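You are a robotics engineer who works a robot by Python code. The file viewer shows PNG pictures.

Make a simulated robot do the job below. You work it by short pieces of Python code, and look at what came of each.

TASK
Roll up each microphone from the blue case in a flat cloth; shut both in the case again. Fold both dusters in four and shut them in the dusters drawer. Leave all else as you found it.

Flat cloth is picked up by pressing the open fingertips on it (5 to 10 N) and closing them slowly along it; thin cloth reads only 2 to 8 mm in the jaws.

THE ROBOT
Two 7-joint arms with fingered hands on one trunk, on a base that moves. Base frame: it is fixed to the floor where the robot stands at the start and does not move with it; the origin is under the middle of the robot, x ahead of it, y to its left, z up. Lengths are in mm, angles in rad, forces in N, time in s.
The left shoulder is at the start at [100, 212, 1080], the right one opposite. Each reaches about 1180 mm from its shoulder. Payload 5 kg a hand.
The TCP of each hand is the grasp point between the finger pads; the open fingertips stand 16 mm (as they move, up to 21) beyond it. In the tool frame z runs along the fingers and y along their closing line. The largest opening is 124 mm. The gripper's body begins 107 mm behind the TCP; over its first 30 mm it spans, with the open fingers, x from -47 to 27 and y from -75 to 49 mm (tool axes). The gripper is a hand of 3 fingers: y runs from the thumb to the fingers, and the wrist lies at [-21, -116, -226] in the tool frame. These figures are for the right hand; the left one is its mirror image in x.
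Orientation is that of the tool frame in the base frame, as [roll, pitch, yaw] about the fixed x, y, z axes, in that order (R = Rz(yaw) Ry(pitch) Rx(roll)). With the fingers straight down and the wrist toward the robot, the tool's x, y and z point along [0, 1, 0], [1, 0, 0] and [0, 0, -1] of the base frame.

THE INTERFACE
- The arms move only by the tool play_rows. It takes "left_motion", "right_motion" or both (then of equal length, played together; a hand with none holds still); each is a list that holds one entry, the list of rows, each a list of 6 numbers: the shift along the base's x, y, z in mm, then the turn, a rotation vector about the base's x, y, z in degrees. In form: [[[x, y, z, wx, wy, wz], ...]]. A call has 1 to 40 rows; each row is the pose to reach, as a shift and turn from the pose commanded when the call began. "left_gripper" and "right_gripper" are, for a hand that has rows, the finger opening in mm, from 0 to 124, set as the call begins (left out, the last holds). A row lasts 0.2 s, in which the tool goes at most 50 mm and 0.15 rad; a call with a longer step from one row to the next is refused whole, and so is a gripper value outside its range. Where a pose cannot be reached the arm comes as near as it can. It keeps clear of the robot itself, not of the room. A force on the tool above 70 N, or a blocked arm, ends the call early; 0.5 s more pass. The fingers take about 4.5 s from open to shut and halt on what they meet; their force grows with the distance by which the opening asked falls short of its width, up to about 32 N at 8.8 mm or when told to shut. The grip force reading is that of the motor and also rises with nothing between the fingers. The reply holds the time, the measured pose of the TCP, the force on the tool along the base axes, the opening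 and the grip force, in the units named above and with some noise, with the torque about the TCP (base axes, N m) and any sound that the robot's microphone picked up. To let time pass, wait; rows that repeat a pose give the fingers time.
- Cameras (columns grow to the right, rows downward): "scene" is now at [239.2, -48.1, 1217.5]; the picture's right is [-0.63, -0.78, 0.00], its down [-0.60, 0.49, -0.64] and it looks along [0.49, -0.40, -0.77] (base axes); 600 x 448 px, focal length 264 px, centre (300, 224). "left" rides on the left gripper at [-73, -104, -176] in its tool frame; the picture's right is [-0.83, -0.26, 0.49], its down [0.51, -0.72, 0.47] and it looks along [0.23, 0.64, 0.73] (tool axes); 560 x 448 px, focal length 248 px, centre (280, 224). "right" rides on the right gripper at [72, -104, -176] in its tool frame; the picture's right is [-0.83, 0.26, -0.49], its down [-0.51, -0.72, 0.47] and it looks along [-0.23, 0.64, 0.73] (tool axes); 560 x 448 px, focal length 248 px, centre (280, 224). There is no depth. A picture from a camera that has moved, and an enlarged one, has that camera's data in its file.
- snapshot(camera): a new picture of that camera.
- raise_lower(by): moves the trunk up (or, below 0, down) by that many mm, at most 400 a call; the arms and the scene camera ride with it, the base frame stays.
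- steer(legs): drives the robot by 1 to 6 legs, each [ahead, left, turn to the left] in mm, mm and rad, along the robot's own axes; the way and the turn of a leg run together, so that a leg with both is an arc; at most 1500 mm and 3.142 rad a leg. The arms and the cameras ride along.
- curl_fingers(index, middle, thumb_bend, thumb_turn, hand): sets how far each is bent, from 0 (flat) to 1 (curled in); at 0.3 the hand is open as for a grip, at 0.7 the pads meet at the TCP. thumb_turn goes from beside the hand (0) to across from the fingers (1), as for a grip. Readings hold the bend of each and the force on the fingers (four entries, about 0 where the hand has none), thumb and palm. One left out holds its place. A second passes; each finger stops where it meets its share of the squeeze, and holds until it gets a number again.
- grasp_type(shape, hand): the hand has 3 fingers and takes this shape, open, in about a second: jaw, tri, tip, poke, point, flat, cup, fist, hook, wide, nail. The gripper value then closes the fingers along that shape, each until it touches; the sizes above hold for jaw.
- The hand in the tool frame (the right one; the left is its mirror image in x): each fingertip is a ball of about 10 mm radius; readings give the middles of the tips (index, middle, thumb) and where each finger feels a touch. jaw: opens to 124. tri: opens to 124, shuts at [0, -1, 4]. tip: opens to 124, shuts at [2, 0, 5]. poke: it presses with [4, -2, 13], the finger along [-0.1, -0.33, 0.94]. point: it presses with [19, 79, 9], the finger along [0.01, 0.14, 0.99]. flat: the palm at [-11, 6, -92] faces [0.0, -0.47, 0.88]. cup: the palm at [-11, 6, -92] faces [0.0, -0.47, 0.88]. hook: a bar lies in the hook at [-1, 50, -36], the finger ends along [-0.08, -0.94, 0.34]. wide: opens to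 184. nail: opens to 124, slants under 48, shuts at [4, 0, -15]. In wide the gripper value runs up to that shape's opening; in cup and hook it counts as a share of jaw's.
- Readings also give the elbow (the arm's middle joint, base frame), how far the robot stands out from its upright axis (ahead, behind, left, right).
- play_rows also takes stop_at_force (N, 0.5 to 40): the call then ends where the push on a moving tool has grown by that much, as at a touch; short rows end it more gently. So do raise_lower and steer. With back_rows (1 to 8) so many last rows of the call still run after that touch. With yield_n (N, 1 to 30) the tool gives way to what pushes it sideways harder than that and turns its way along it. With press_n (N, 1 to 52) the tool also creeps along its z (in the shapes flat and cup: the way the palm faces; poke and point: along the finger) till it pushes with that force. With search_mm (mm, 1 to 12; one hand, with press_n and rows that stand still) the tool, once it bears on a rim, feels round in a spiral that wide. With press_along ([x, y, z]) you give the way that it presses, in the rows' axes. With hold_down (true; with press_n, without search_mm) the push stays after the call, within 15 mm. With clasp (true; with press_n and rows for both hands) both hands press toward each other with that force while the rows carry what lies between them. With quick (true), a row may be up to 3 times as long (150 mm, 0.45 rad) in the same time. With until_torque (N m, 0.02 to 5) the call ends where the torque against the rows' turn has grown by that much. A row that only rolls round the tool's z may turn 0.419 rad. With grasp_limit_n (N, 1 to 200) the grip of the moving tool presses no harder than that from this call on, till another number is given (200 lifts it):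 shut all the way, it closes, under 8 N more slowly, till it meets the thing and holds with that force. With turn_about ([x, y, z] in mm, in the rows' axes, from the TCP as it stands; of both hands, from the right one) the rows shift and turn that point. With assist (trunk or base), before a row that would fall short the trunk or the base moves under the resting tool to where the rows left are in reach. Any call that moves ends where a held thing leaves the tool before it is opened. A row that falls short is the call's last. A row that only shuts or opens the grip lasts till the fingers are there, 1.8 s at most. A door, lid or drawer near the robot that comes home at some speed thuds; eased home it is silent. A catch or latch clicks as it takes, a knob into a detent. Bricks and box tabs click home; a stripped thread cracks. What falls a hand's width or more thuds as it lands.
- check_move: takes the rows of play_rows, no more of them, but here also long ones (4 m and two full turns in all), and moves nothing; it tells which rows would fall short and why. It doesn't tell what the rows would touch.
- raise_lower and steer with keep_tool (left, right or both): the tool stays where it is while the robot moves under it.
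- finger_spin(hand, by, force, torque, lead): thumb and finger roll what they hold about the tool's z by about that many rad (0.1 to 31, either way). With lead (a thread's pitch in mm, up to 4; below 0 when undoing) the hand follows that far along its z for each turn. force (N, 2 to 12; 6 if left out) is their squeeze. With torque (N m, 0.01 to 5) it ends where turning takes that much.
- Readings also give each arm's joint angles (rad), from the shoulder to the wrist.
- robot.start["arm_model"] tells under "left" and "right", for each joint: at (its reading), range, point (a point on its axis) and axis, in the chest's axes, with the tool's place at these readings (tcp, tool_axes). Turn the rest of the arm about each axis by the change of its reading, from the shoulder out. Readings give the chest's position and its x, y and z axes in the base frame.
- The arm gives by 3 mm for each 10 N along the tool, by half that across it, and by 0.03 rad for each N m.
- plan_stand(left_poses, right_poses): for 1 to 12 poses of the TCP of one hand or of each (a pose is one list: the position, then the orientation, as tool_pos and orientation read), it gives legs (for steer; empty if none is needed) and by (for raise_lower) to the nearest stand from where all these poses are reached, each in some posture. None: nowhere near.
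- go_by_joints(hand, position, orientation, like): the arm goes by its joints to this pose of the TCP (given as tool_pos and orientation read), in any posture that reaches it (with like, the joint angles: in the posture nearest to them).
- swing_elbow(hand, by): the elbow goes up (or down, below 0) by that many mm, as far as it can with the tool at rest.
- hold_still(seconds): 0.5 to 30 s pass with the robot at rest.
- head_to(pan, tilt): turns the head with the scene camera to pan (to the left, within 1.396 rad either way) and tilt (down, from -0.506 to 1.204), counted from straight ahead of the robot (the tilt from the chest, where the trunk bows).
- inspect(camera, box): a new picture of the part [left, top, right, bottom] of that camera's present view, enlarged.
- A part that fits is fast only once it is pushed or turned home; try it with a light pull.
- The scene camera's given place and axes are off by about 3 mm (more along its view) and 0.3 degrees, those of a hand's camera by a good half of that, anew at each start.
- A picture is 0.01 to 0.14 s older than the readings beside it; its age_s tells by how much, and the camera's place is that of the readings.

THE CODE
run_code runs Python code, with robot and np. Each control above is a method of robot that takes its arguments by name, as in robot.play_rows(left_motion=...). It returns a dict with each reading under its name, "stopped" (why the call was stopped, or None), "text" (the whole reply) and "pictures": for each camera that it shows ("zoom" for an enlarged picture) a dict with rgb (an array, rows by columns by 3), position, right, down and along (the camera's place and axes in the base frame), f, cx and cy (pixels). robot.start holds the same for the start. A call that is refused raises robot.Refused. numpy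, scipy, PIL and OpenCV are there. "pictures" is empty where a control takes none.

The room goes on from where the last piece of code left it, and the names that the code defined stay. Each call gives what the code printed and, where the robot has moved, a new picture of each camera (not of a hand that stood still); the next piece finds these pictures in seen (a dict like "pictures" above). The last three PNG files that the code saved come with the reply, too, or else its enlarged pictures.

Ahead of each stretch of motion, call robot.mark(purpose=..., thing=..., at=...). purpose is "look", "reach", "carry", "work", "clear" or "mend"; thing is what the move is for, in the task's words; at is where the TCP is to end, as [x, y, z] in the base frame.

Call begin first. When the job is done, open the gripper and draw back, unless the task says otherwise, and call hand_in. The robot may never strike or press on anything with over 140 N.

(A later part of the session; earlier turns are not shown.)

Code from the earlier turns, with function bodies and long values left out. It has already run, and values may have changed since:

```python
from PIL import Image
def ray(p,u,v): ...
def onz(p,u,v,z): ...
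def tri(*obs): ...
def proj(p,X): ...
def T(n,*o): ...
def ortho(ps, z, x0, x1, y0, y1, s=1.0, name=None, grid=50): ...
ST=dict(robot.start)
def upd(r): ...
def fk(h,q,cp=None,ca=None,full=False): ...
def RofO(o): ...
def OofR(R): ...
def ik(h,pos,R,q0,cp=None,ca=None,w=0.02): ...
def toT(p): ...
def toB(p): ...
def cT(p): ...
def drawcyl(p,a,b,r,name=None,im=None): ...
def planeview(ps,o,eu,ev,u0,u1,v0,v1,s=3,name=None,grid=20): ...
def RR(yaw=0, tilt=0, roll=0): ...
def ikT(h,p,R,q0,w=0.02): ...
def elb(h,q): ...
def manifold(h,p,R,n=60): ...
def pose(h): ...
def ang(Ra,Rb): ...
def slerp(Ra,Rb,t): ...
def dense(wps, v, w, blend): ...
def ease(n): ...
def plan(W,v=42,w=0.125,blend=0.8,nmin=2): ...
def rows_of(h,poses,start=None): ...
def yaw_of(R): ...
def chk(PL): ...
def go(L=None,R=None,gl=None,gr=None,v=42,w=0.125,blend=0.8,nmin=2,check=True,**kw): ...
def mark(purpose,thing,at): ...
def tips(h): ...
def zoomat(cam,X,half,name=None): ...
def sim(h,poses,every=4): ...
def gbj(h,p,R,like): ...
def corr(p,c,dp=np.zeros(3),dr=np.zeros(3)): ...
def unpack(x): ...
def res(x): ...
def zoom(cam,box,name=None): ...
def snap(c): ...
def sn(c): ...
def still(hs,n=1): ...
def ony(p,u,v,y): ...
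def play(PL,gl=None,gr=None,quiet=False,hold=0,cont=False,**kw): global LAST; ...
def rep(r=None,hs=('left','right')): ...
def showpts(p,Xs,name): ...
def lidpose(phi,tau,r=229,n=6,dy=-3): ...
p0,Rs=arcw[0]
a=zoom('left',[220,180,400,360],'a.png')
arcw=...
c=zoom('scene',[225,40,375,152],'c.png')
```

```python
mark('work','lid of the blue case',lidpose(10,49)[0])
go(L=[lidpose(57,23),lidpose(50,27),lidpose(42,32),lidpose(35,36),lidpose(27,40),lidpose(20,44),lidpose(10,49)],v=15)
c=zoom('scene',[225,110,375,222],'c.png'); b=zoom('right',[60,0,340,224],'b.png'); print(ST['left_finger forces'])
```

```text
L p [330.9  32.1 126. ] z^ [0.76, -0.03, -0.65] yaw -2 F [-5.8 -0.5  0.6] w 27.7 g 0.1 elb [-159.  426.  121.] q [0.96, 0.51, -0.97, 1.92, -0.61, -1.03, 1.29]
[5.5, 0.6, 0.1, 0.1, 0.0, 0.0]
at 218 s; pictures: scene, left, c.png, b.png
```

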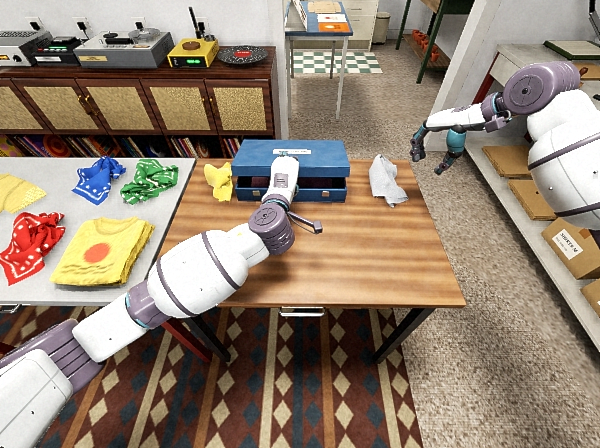

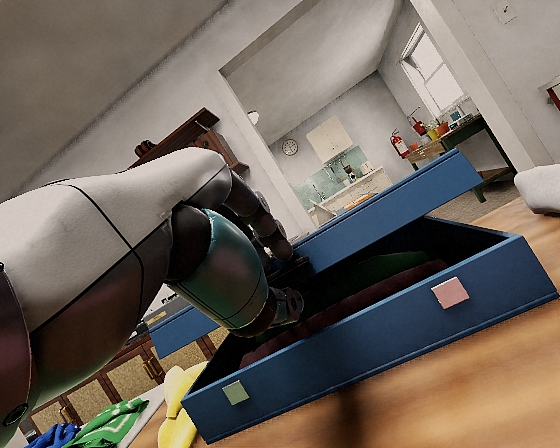

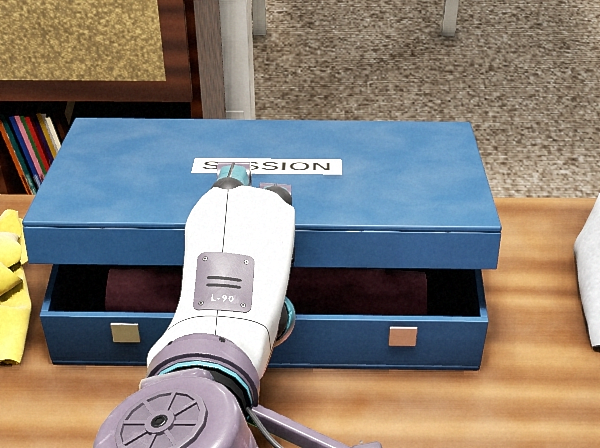

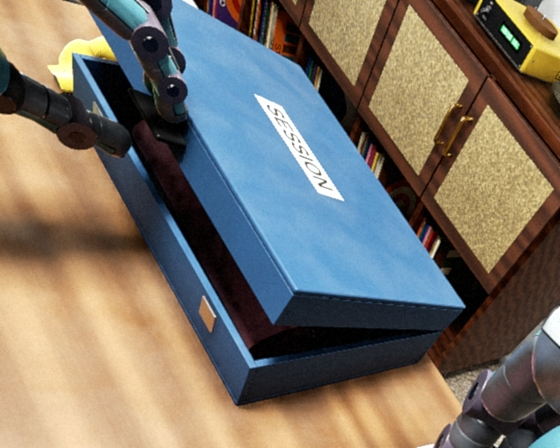

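```python
print('FR bot',tri((c,479,370),(b,237,405)),onz(c,479,370,3.8)); print('FL bot',onz(c,51,366,3.8)); print('FR top',tri((c,488,320),(b,246,373)))
print('lid FR top',tri((c,502,227),(b,294,291)),'lid BR top',tri((c,471,122),(b,463,310)),'lid FR rim',tri((c,497,269),(b,282,325)))
print(tips('left'))
b=zoom('right',[105,30,185,94],'b.png')
```

```text
FR bot (array([ 340. , -141.6,    8.1]), array([0.4, 0.4])) [ 344.7 -142.5    3.8]
FL bot [348.  209.5   3.8]
FR top (array([ 337.4, -143. ,   61.1]), array([4.3, 4.3]))
lid FR top (array([ 350.7, -142.2,  142.2]), array([2.3, 2.3])) lid BR top (array([ 553.5, -145.5,   95.9]), array([3.6, 3.6])) lid FR rim (array([ 350.4, -143. ,  106.7]), array([0.5, 0.5]))
[[348.5  23.  138.9]
 [350.2  45.8 140. ]
 [317.3  32.7 105.9]]
at 218 s; pictures: b.png
```

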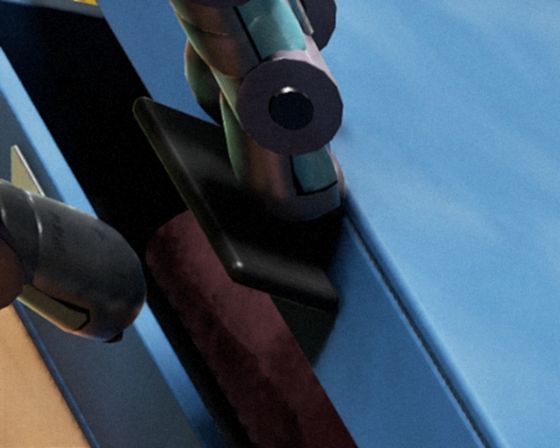

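```python
mark('work','lid of the blue case',[314,32,76])
Rr=RR(-1.2,49)
go(L=[([324,32,123],Rr),([318,32,102],Rr),([314,32,80],Rr),([313.5,32,68],Rr)],v=5,stop_at_force=7)
c=zoom('scene',[225,120,375,232],'c.png'); b=zoom('right',[60,0,340,224],'b.png'); print(ST['left_finger forces'])
```

```text
STOPPED: stopped in row 15 (left hand): the force on the tool changed by as much as was asked; the commanded pose now l
heard: thud
L p [316.5  31.8  72.2] z^ [0.76, -0.02, -0.66] yaw -1 F [0.9 0.2 2.8] w 27.5 g 0.1 elb [-182.  421.  103.] q [0.9, 0.5, -1.0, 1.87, -0.72, -1.01, 1.37]
[0.9, 1.9, 0.0, 0.1, 0.1, 0.1]
at 222 s; pictures: scene, left, c.png, b.png
```

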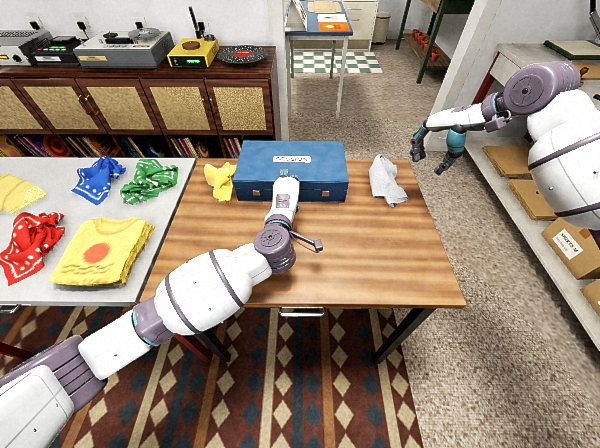

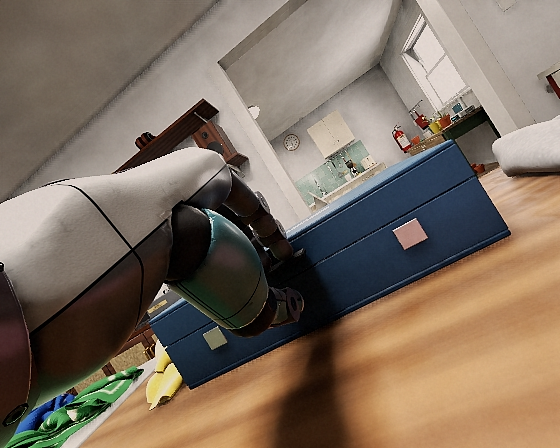

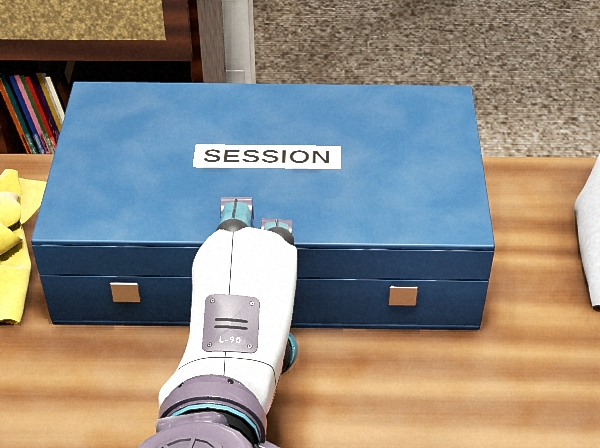

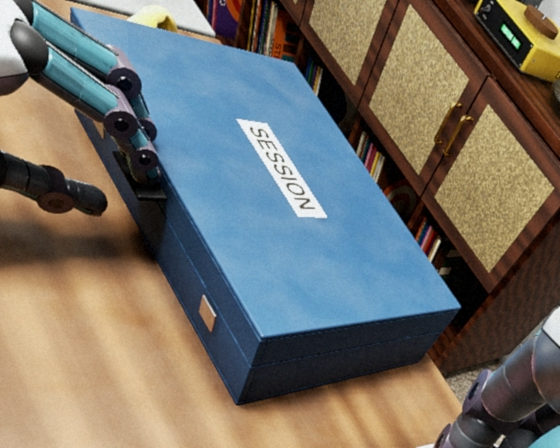

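```python
ws=zoom('scene',[338,144,438,219],'a.png'); ys=zoom('scene',[172,144,272,219],'b.png'); wr=zoom('right',[200,195,330,325],'c.png')
```

```text
at 222 s; pictures: a.png, b.png, c.png
```

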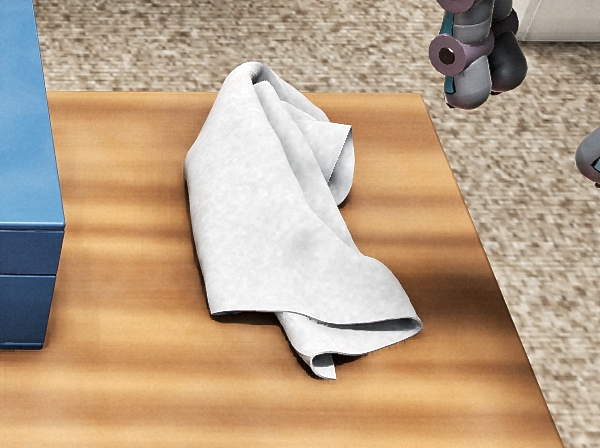

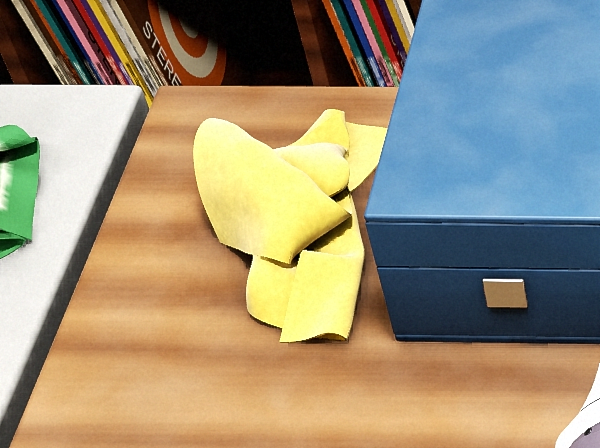

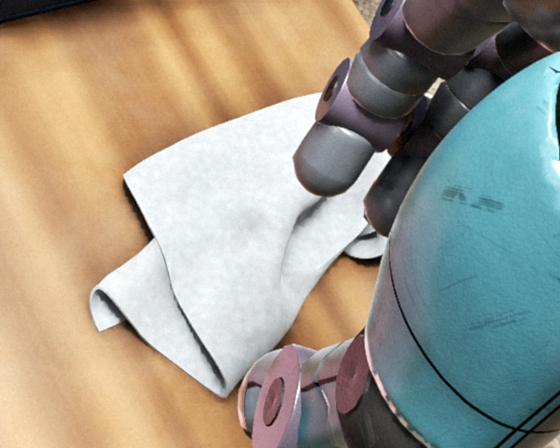

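```python
mark('clear','lid of the blue case',[255,-120,85])
go(L=[([292,30,80],RR(-1,49)),([262,-20,88],RR(-15,46)),([255,-120,85],RR(-38,40))],gl=40,v=34,cont=True)
wl=zoomat('left',[400,-290,15],85,'a.png')
ortho([ws],8,300,580,-400,-190,3,'b.png',grid=20);
```

```text
L p [ 254.7 -119.4   83.7] z^ [0.51, -0.39, -0.77] yaw -38 F [0.2 0.1 0.3] w 39.6 g 0.1 elb [-104.  441.  176.] q [1.17, 0.56, -1.24, 1.9, -0.17, -0.62, 1.1]
at 224 s; pictures: scene, left, a.png, b.png
```

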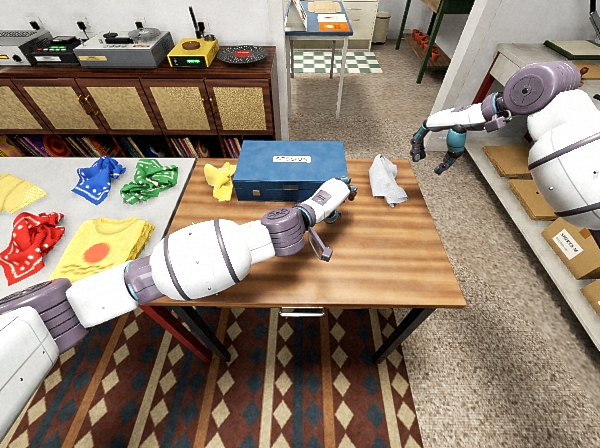

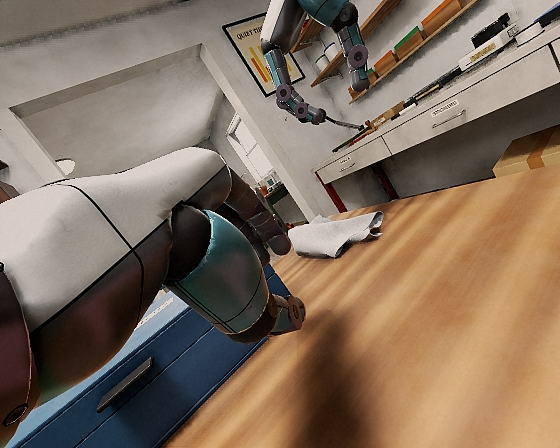

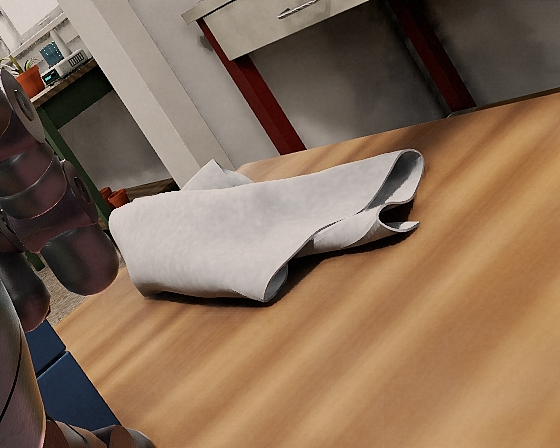

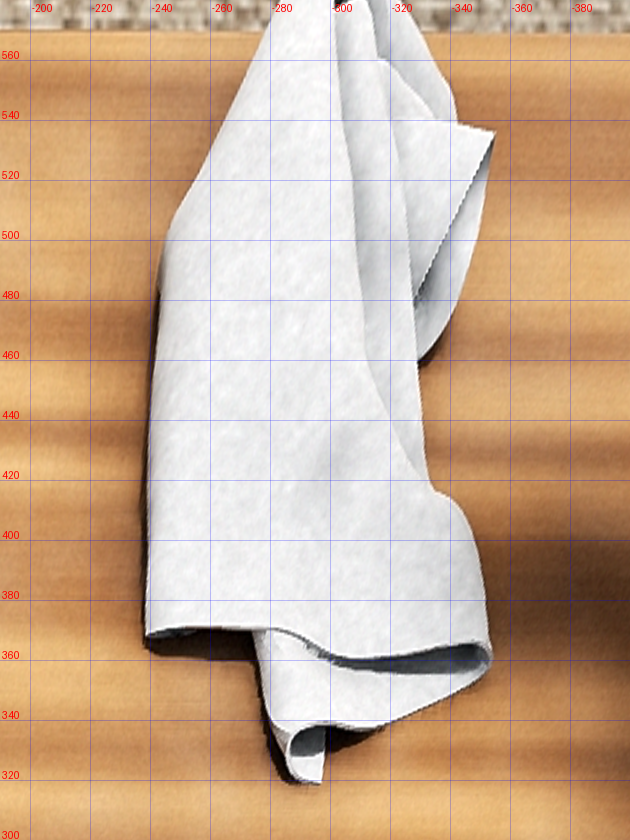

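```python
mark('reach','white duster',[335,-293,24])
go(R=[([325,-300,90],RR(80)),([335,-293,55],RR(95)),([335,-293,32],RR(95))],gr=32,v=30,blend=1)
wl=zoomat('left',[340,-290,15],60,'a.png'); ws2=zoomat('scene',[340,-290,15],50,'b.png'); print(tips('right'))
```

```text
R p [ 334.9 -292.5   31.9] z^ [0.0, 0.01, -1.0] yaw 95 F [ 0.1 -0.1  0.4] w 33.3 g 0.0 elb [ -73. -455.  226.] q [1.25, 0.59, -0.58, 1.1, 1.46, -1.62, -1.43]
[[ 323.8 -268.5   27.1]
 [ 349.6 -266.1   28.3]
 [ 337.6 -318.1   28.9]]
at 227 s; pictures: scene, right, a.png, b.png
```

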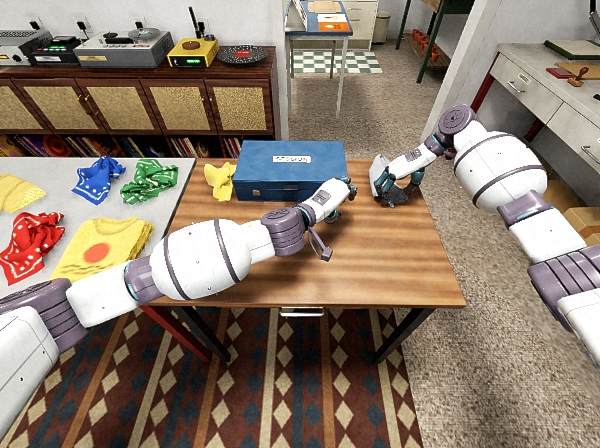

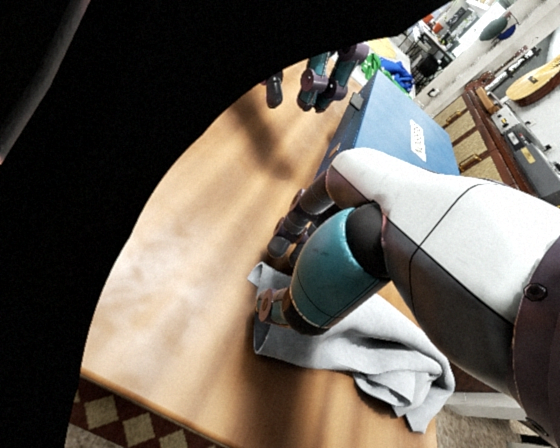

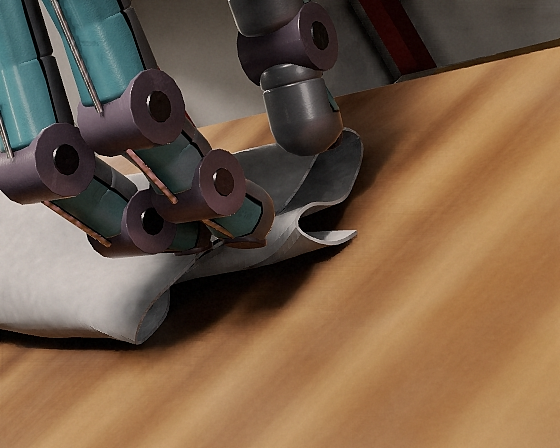

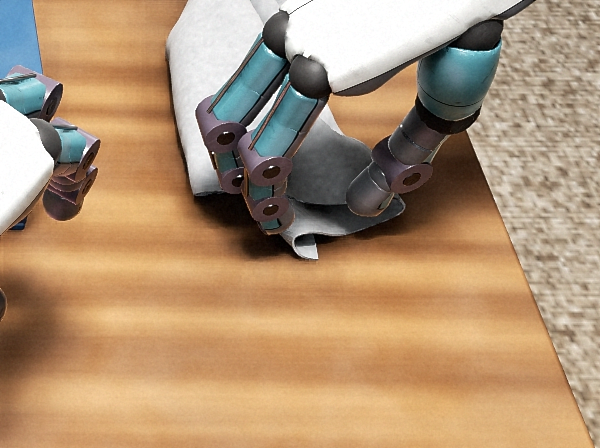

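```python
print(tri((wl,357,232),(ws2,318,260)),tri((wl,298,222),(ws2,293,241)),tri((wl,361,135),(ws2,405,200)))
mark('reach','white duster',[333,-292,16])
go(R=[([333,-292,20],RR(95))],v=8,quiet=True)
pr=pose('right')
play({'right':[(pr[0]+[0,0,-3],RR(95))]*4},press_n=4)
play({'right':[pose('right')]*8},gr=0,press_n=4,grasp_limit_n=20)
wl=zoomat('left',[340,-290,15],60,'a.png'); ws2=zoomat('scene',[340,-290,15],50,'b.png')
```

```text
(array([ 323. , -299.1,    3.1]), array([0.1, 0.1])) (array([ 321.7, -280.7,   19.6]), array([0.3, 0.3])) (array([ 360.4, -355.1,    9.2]), array([2.2, 2.2]))
R p [ 333.7 -292.3   14.2] z^ [-0.01, -0.0, -1.0] yaw 95 F [-0.5 -0.1  5. ] w 33.4 g 0.0 elb [ -74. -451.  222.] q [1.24, 0.58, -0.59, 1.08, 1.45, -1.61, -1.45]
R p [ 333.4 -292.5   15.5] z^ [-0.0, -0.0, -1.0] yaw 95 F [0.2 0.6 4. ] w 0.0 g 19.7 elb [ -74. -452.  222.] q [1.24, 0.58, -0.59, 1.09, 1.45, -1.61, -1.45]
at 233 s; pictures: scene, right, a.png, b.png
```

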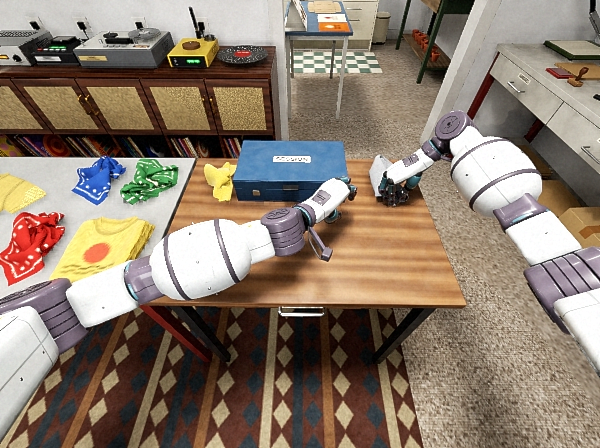

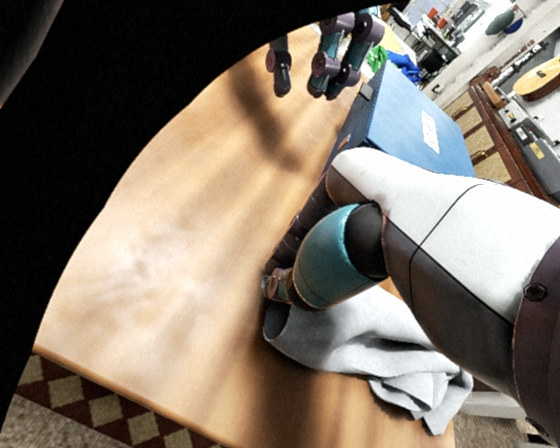

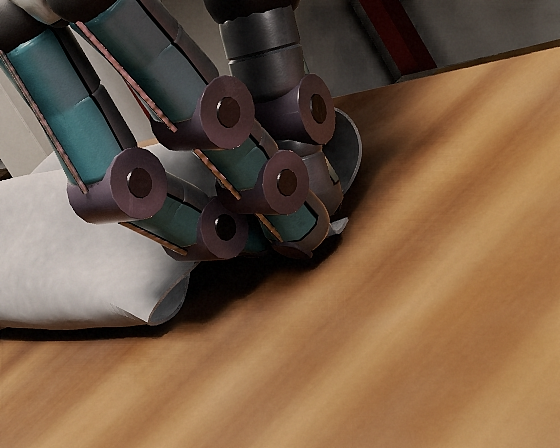

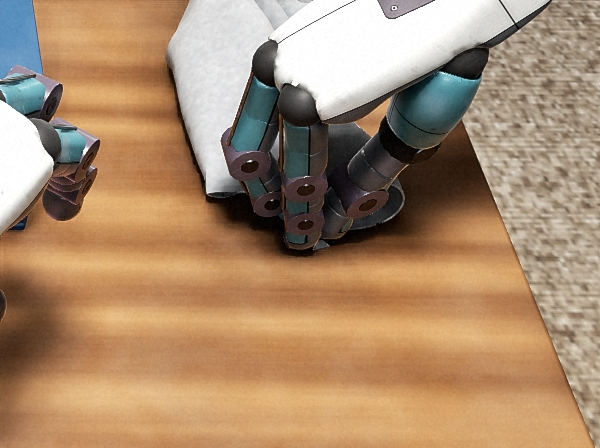

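```python
mark('carry','white duster',[220,-130,390])
go(R=[([328,-292,45],RR(93))],v=12)
assert ST['right_finger_force']>10
PL=plan({'right':[([305,-285,180],RR(85)),([270,-240,340],RR(75,10)),([220,-130,395],RR(70,15))],'left':[([215,-40,110],RR(-45,35)),([170,110,170],RR(-60,30))]},v=30,blend=1.5)
if chk(PL): play(PL)
ws2=zoom('scene',[270,60,470,300],'b.png')
```

```text
R p [ 327.6 -291.6   43.8] z^ [-0.0, 0.0, -1.0] yaw 93 F [ 0.1 -0.2  0.1] w 0.0 g 19.9 elb [ -83. -464.  223.] q [1.23, 0.61, -0.56, 1.17, 1.46, -1.61, -1.36]
17 rows: every row is in reach
R p [ 220.7 -129.9  394.6] z^ [0.09, 0.25, -0.96] yaw 70 F [-0.1  0.1 -0.4] w 0.0 g 19.3 elb [ -69. -486.  269.] q [1.33, 0.65, -0.37, 1.89, 1.54, -1.54, -0.32]
L p [169.8 109.6 169.7] z^ [0.25, -0.43, -0.87] yaw -60 F [0.2 0.4 0.1] w 39.6 g 0.0 elb [-158.  628.  495.] q [2.13, 1.09, -2.16, 2.1, 0.64, 0.03, 0.74]
at 239 s; pictures: scene, right, left, b.png
```

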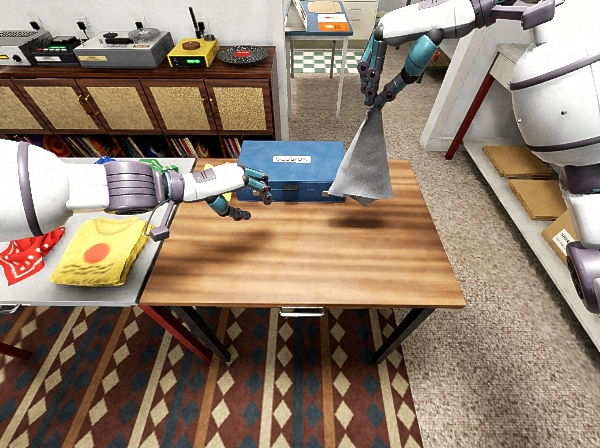

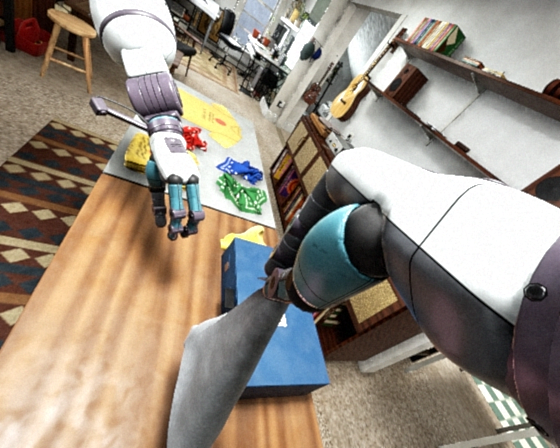

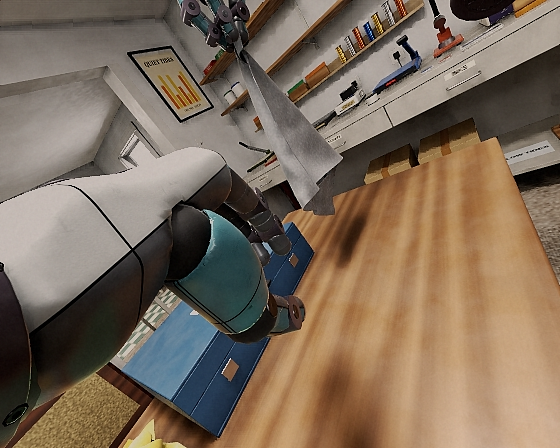

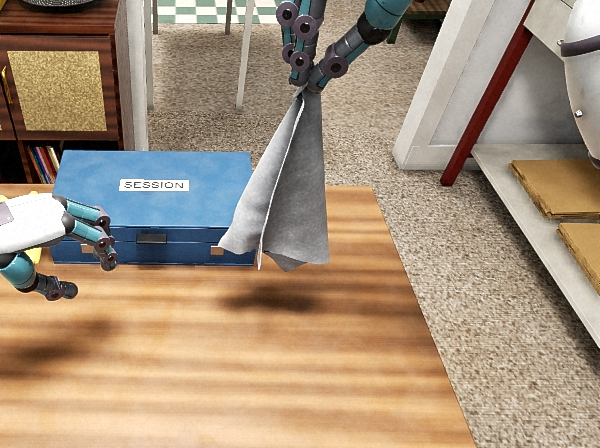

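```python
hs=zoom('scene',[305,100,425,220],'a.png'); hl=zoom('left',[215,40,385,225],'b.png'); hr=zoom('right',[130,270,310,448],'c.png')
```

```text
at 242 s; pictures: a.png, b.png, c.png
```

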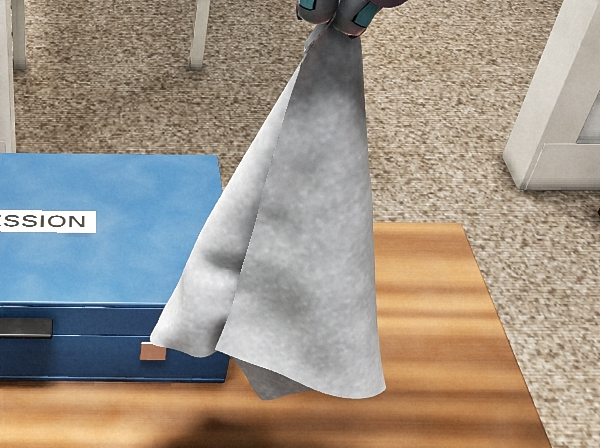

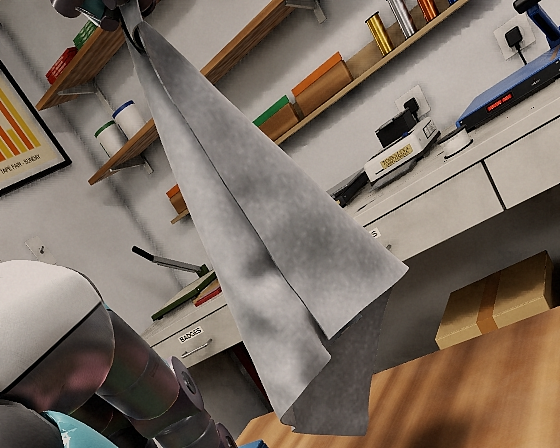

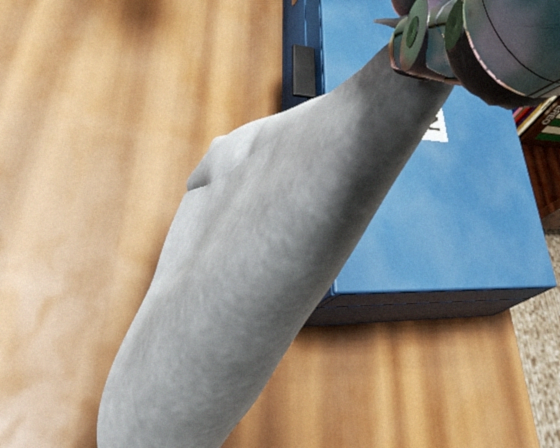

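```python
upd(robot.hold_still(seconds=2))
hs=zoom('scene',[305,100,425,220],'a.png'); hl=zoom('left',[215,40,385,225],'b.png'); hr=zoom('right',[130,270,310,448],'c.png'); hs2=zoom('scene',[305,100,425,220])
print(np.abs(hs['rgb'].astype(int)-hs2['rgb']).mean())
```

```text
3.617247023809524
at 247 s; pictures: scene, a.png, b.png, c.png
```

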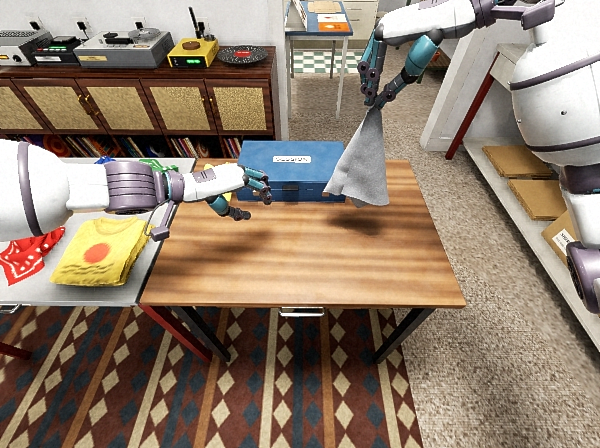

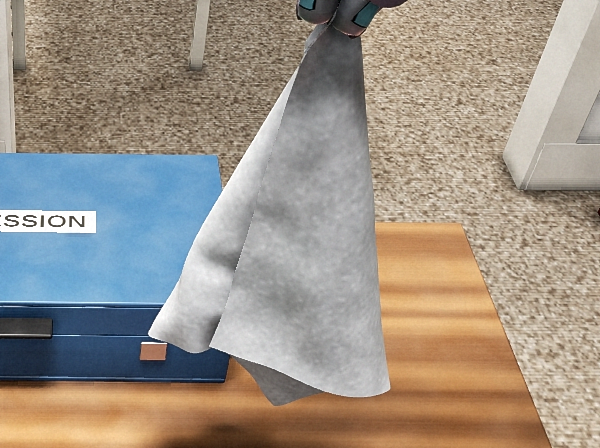

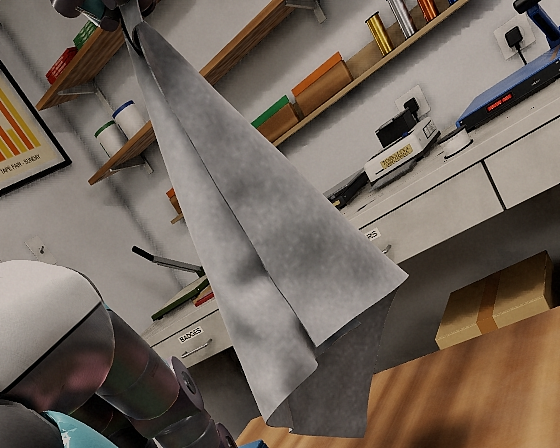

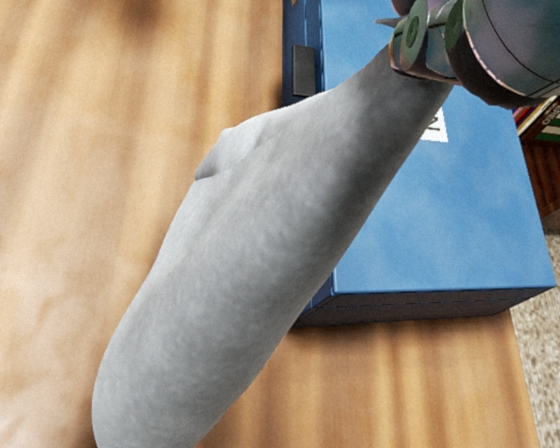

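```python
hs=zoom('scene',[305,100,425,220]); hl=zoom('left',[215,40,385,225]); 
Image.fromarray(np.hstack([hs['rgb'][200:448,100:420],hl['rgb'][200:448,200:450]])).resize((1140,496),Image.LANCZOS).save('a.png')
zz=zoom('scene',[310,165,410,240],'b.png'); zl_=zoom('left',[275,140,368,214],'c.png')
```

```text
at 247 s; pictures: a.png, b.png, c.png
```

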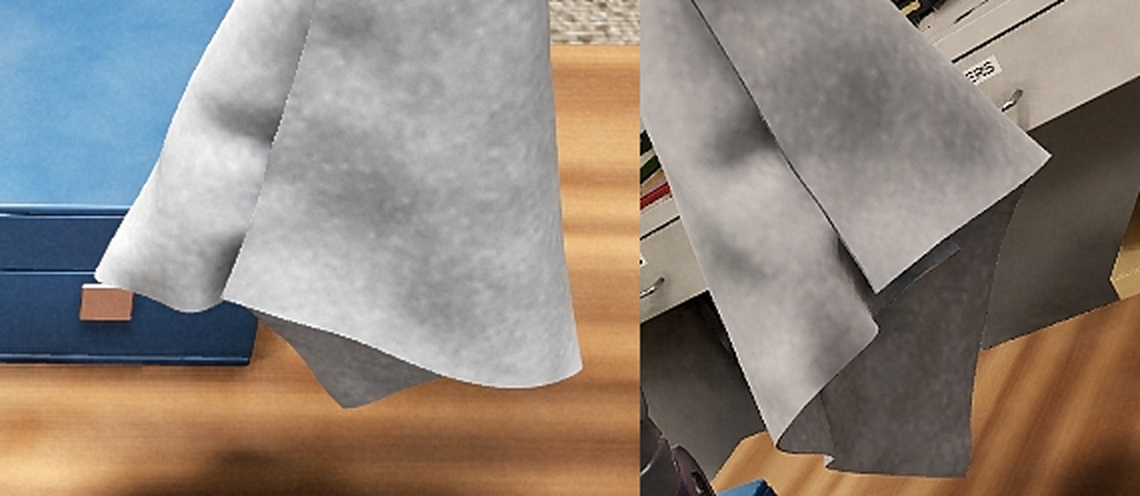

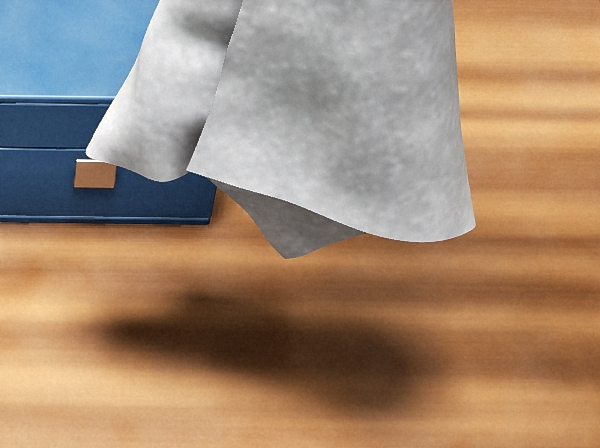

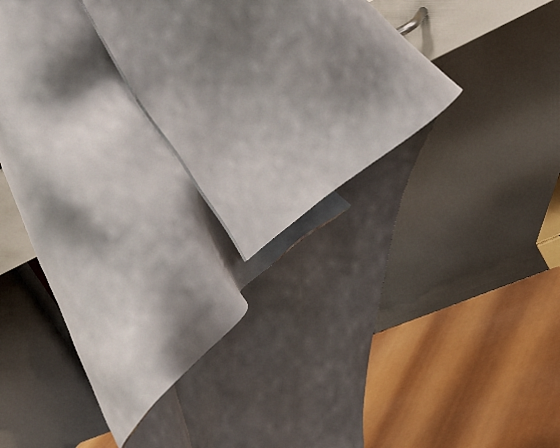

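```python
print('C1',tri((zz,187,170),(zl_,245,262)))
print('D',tri((zz,286,259),(hl,364,437)))
print('F1',tri((zz,86,154),(hl,268,425)))
print('F2',tri((zz,178,179),(zl_,247,305)))
print('F3',tri((zz,476,228),(zl_,463,91)))
def epi(pa,ua,va,pb,name,ts):
    o,d=ray(pa,ua,va); showpts(pb,[o+d*t for t in ts],name); return [o+d*t for t in ts]
def polytri(pa,A,pb,B):
    # A: points in pa; B: polyline in pb -> 3D points
    out=[]; Bd=np.vstack([np.linspace(B[i],B[i+1],60) for i in range(len(B)-1)])
    for u,v in A:
        r=[tri((pa,u,v),(pb,*q)) for q in Bd]; i=int(np.argmin([x[1].sum() for x in r])); out.append(np.r_[r[i][0],r[i][1].sum()])
    return np.array(out)
print('side edge',polytri(zz,[(187,170),(200,135),(215,90),(228,45),(242,2)],zl_,np.array([(245,262),(200,185),(150,120),(110,50),(82,0)])))
print('bottom edge',polytri(zz,[(215,180),(260,192),(310,210),(360,231),(420,242)],zl_,np.array([(245,262),(300,217),(360,173),(410,135),(463,91)])))
print(tips('right'))
```

```text
C1 (array([223.6, -99.3, 162.4]), array([1.2, 1.2]))
D (array([ 274.5, -166.9,   52.1]), array([0.6, 0.6]))
F1 (array([261.5, -59.8, 138.3]), array([3.1, 3.1]))
F2 (array([228.8, -97.2, 151.9]), array([1.1, 1.1]))
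F3 (array([ 201.9, -221.3,  147. ]), array([0.9, 0.9]))
side edge [[ 223.6  -99.3  162.4    2.3]
 [ 226.4 -103.3  178.2    0.1]
 [ 230.1 -107.1  199.5    0.1]
 [ 231.6 -109.5  221.5    0.1]
 [ 232.8 -112.4  241.1    1.1]]
bottom edge [[ 214.6 -110.2  163.6    0. ]
 [ 210.3 -128.9  161.     0.1]
 [ 201.8 -149.   158.9    0. ]
 [ 190.6 -168.1  158.1    0. ]
 [ 189.6 -193.6  153.5    1.2]]
[[ 219.2 -123.3  391.1]
 [ 236.5 -130.3  391.6]
 [ 219.8 -139.9  388.1]]
at 247 s; pictures: none, as the robot has not moved
```

```python
for rho in(-100,-120,-135):
    print(rho)
    for e,q,m in manifold('left',[270,-80,270],RR(0,0,rho),20):
        if m>0.2: print('  ',e.round(),np.round(q,2).tolist(),round(m,2))
print('right')
for e,q,m in manifold('right',[220,-45,610],RR(70,15),20):
    if m>0.1: print('  ',e.round(),np.round(q,2).tolist(),round(m,2))
```

```text
-100
   [-192.  381.   79.] [0.83, 0.39, -0.57, 1.82, -1.69, 0.34, -2.27] 0.69
   [-191.  384.   81.] [0.83, 0.4, -0.58, 1.82, -1.69, 0.33, -2.26] 0.69
   [-181.  405.   96.] [0.87, 0.45, -0.64, 1.82, -1.66, 0.26, -2.24] 0.69
   [-137.  470.  169.] [1.07, 0.62, -0.95, 1.82, -1.56, 0.01, -2.16] 0.69
   [-135.  471.  171.] [1.08, 0.62, -0.96, 1.82, -1.74, -0.0, -1.98] 0.69
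   [-53. 511. 332.] [1.59, 0.73, -1.65, 1.82, -1.41, -0.45, -1.99] 0.69
   [-14. 492. 417.] [1.87, 0.68, -2.01, 1.82, 1.82, 0.67, 1.24] 0.55
   [ 18. 447. 497.] [2.09, 0.55, -2.33, 1.82, 1.92, 0.9, 1.34] 0.24
-120
   [-272.  141.   22.] [0.61, -0.15, -0.1, 1.7, -1.47, 0.73, -2.74] 0.25
   [-155.  422.  122.] [0.97, 0.5, -0.92, 1.7, -2.41, -0.31, -1.23] 0.45
   [-114.  455.  177.] [1.14, 0.59, -1.17, 1.7, -1.99, -0.46, -1.52] 0.81
   [-94. 465. 206.] [1.24, 0.62, -1.3, 1.7, -1.86, -0.55, -1.58] 0.81
   [-87. 468. 218.] [1.28, 0.62, -1.36, 1.7, 1.32, 0.58, 1.54] 0.81
   [-61. 473. 258.] [1.41, 0.64, -1.54, 1.7, -1.7, -0.69, -1.64] 0.81
   [-37. 471. 299.] [1.54, 0.63, -1.72, 1.7, 1.55, 0.81, 1.49] 0.81
   [ 31. 417. 428.] [1.92, 0.49, -2.26, 1.7, 1.83, 1.18, 1.54] 0.31
-135
   [-119.  410.  143.] [1.08, 0.48, -1.14, 1.61, -2.07, -0.68, -1.36] 0.79
   [-88. 425. 181.] [1.2, 0.52, -1.33, 1.61, -1.9, -0.79, -1.44] 0.91
   [-85. 426. 185.] [1.22, 0.52, -1.34, 1.61, 1.26, 0.81, 1.7] 0.91
   [-61. 432. 218.] [1.33, 0.54, -1.5, 1.61, -1.77, -0.9, -1.48] 0.91
   [-46. 432. 240.] [1.4, 0.54, -1.6, 1.61, 1.44, 0.97, 1.65] 0.91
   [ 35. 386. 376.] [1.8, 0.42, -2.18, 1.61, 1.8, 1.37, 1.67] 0.38
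right
   [  30. -417.  435.] [1.81, 0.49, -0.52, 1.69, 1.6, -1.64, -0.08] 0.37
   [-103. -529.  676.] [2.59, 0.81, -1.71, 1.69, -0.82, 0.95, 2.77] 0.23
   [-111. -527.  689.] [-0.5, 2.34, 1.36, 1.69, -0.77, 0.93, 2.74] 0.23
   [-112. -527.  691.] [-0.5, 2.34, 1.35, 1.69, -0.76, 0.92, 2.73] 0.23
at 247 s; pictures: none, as the robot has not moved
```

```python
PL=plan({'right':[([195,-75,590],RR(70,15))],'left':[([200,70,215],RR(-30,15,-55)),([245,-25,222],RR(0,0,-118))]},v=22,w=0.13,blend=2)
sim('left',PL['left'],4)
if chk(PL):
    mark('reach','white duster',[245,-25,222])
    play(PL,gl=60)
    upd(robot.hold_still(seconds=1.5))
    hs=zoom('scene',[270,60,430,220],'a.png'); hl=snap('left')
```

```text
0 [170.8 108.2 171.4] [2.16, 1.08, -2.19, 2.09, 0.66, 0.05, 0.76] [-153.  625.  501.] 0.0
4 [185.9  88.5 193.9] [2.35, 0.91, -2.45, 1.96, 0.8, 0.33, 1.19] [-103.  580.  564.] 0.0
8 [202.6  63.2 213.3] [2.3, 0.81, -2.48, 1.83, 0.93, 0.57, 1.53] [-67. 550. 557.] 0.0
12 [221.3  25.  218.3] [2.02, 0.79, -2.29, 1.77, 1.22, 0.77, 1.54] [-48. 539. 469.] 0.0
16 [240.3 -15.  221.3] [1.77, 0.7, -2.11, 1.73, 1.52, 0.98, 1.54] [-30. 502. 379.] 0.0
18 [245. -25. 222.] [1.71, 0.67, -2.07, 1.72, 1.59, 1.04, 1.54] [-26. 488. 357.] 0.0
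19 rows: every row is in reach
R p [194.8 -74.7 590.2] z^ [0.09, 0.24, -0.97] yaw 70 F [ 0.1 -0.2 -0.2] w 0.0 g 20.2 elb [  19. -430.  401.] q [1.73, 0.52, -0.43, 1.79, 1.6, -1.69, -0.07]
L p [245.8 -24.6 222.1] z^ [0.0, -0.88, 0.47] yaw 0 F [ 0.2 -0.3  0.3] w 57.9 g 0.0 elb [-69. 509. 293.] q [1.5, 0.73, -1.76, 1.72, 1.43, 0.85, 1.56]
at 253 s; pictures: scene, right, left, a.png
```

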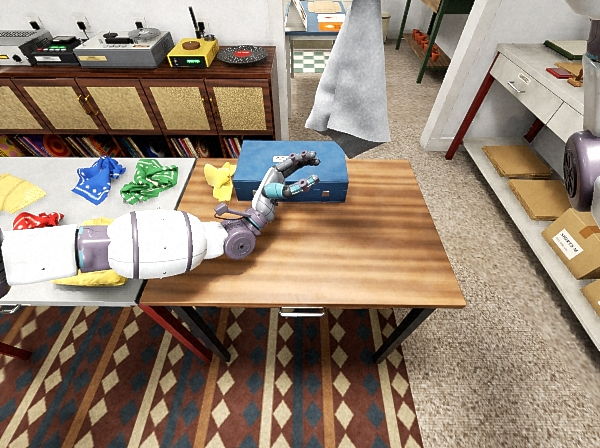

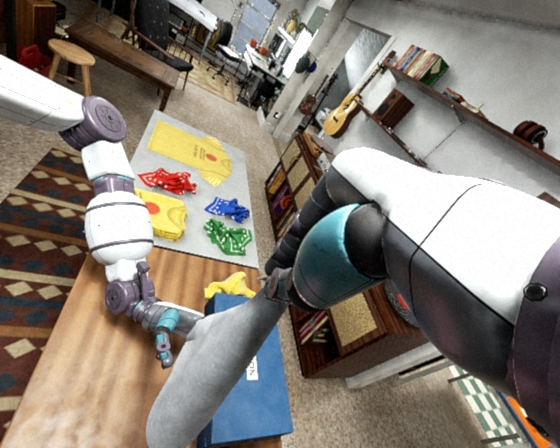

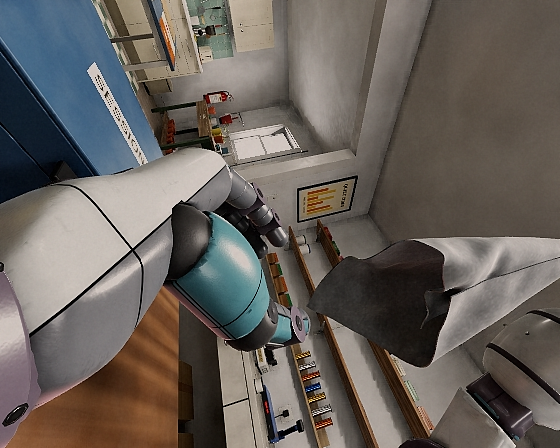

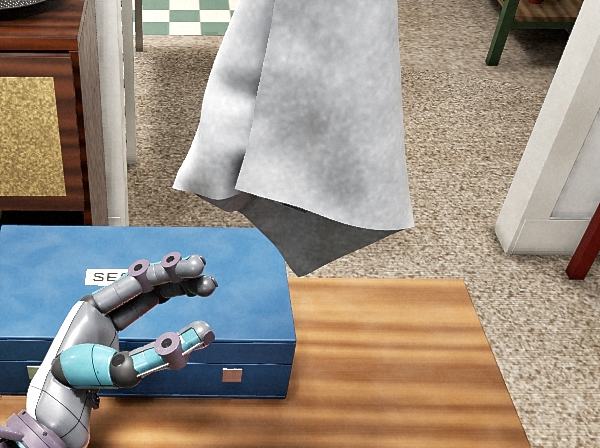

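```python
hs=zoom('scene',[300,95,400,170],'a.png'); hl=zoom('left',[280,225,455,375],'b.png')
```

```text
at 253 s; pictures: a.png, b.png
```

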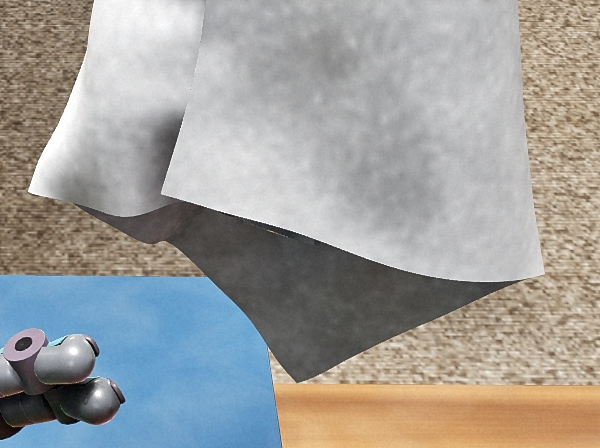

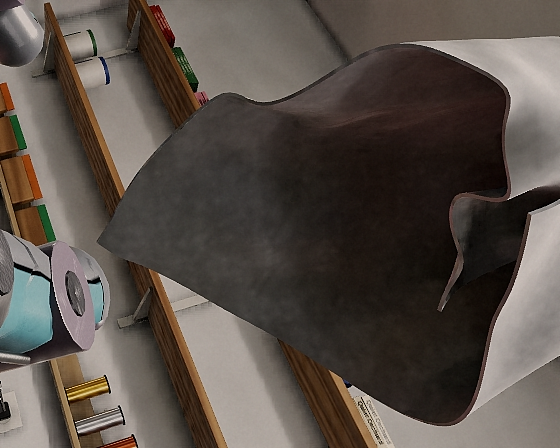

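```python
Dp,e=tri((hs,298,383),(hl,97,242)); print(Dp,e)
E1=polytri(hs,[(330,367),(365,351),(400,335)],hl,np.array([(97,242),(180,286),(270,330),(350,380),(445,425)])); print(E1)
E2=polytri(hs,[(280,361),(262,335),(240,305),(215,277)],hl,np.array([(97,242),(120,200),(150,160),(190,118),(225,95),(260,102)])); print(E2)
u1=E1[1,:3]-Dp;u1/=np.linalg.norm(u1);u2=E2[1,:3]-Dp;u2/=np.linalg.norm(u2);n=np.cross(u1,u2);print(np.round(u1,2).tolist(),np.round(u2,2).tolist(),np.round(n,2).tolist())
print([proj(hs,t).round() for t in tips('left')],[proj(hl,t).round() for t in tips('left')])
```

```text
[ 245.7 -111.1  249.2] [0. 0.]
[[ 232.6 -119.1  266.3    0. ]
 [ 226.7 -129.4  277.7    0. ]
 [ 224.1 -140.1  286.4    0. ]]
[[ 250.6 -103.7  256.     0. ]
 [ 255.8  -96.2  264.2    0.1]
 [ 260.6  -87.   274.3    0. ]
 [ 263.4  -76.5  284.7    0. ]]
[-0.49, -0.47, 0.73] [0.43, 0.64, 0.64] [-0.77, 0.63, -0.11]
[array([ 74., 359.]), array([ 99., 402.]), array([ 83., 505.])] [array([16., 37.]), array([-44.,  75.]), array([ 63., 289.])]
at 253 s; pictures: none, as the robot has not moved
```

```python
Rg=RR(-27,0,-125); G=Dp+np.array([-2,2.5,23])-4.5*Rg[:,2]; print(G)
mark('reach','white duster',G)
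go(L=[(G-55*Rg[:,2],Rg),(G,Rg)],gl=50,v=16,w=0.12)
hl=zoom('left',[230,200,405,350],'b.png')
play(still(['left']),gl=0,grasp_limit_n=20)
hs=zoom('scene',[300,95,400,170],'a.png'); hl=zoom('left',[230,200,405,350],'c.png')
```

```text
[ 245.4 -105.3  269.6]
L p [ 245.1 -105.6  269.4] z^ [-0.37, -0.73, 0.58] yaw -27 F [ 0.  -0.3  0.4] w 51.0 g 0.1 elb [  7. 424. 336.] q [1.68, 0.52, -1.9, 1.49, 1.08, 0.99, 2.2]
L p [ 245.4 -105.3  269.2] z^ [-0.37, -0.73, 0.58] yaw -27 F [ 0.1 -0.4  0.4] w 0.0 g 20.0 elb [  6. 424. 336.] q [1.68, 0.52, -1.9, 1.49, 1.08, 0.99, 2.2]
at 259 s; pictures: scene, left, b.png, a.png, c.png
```

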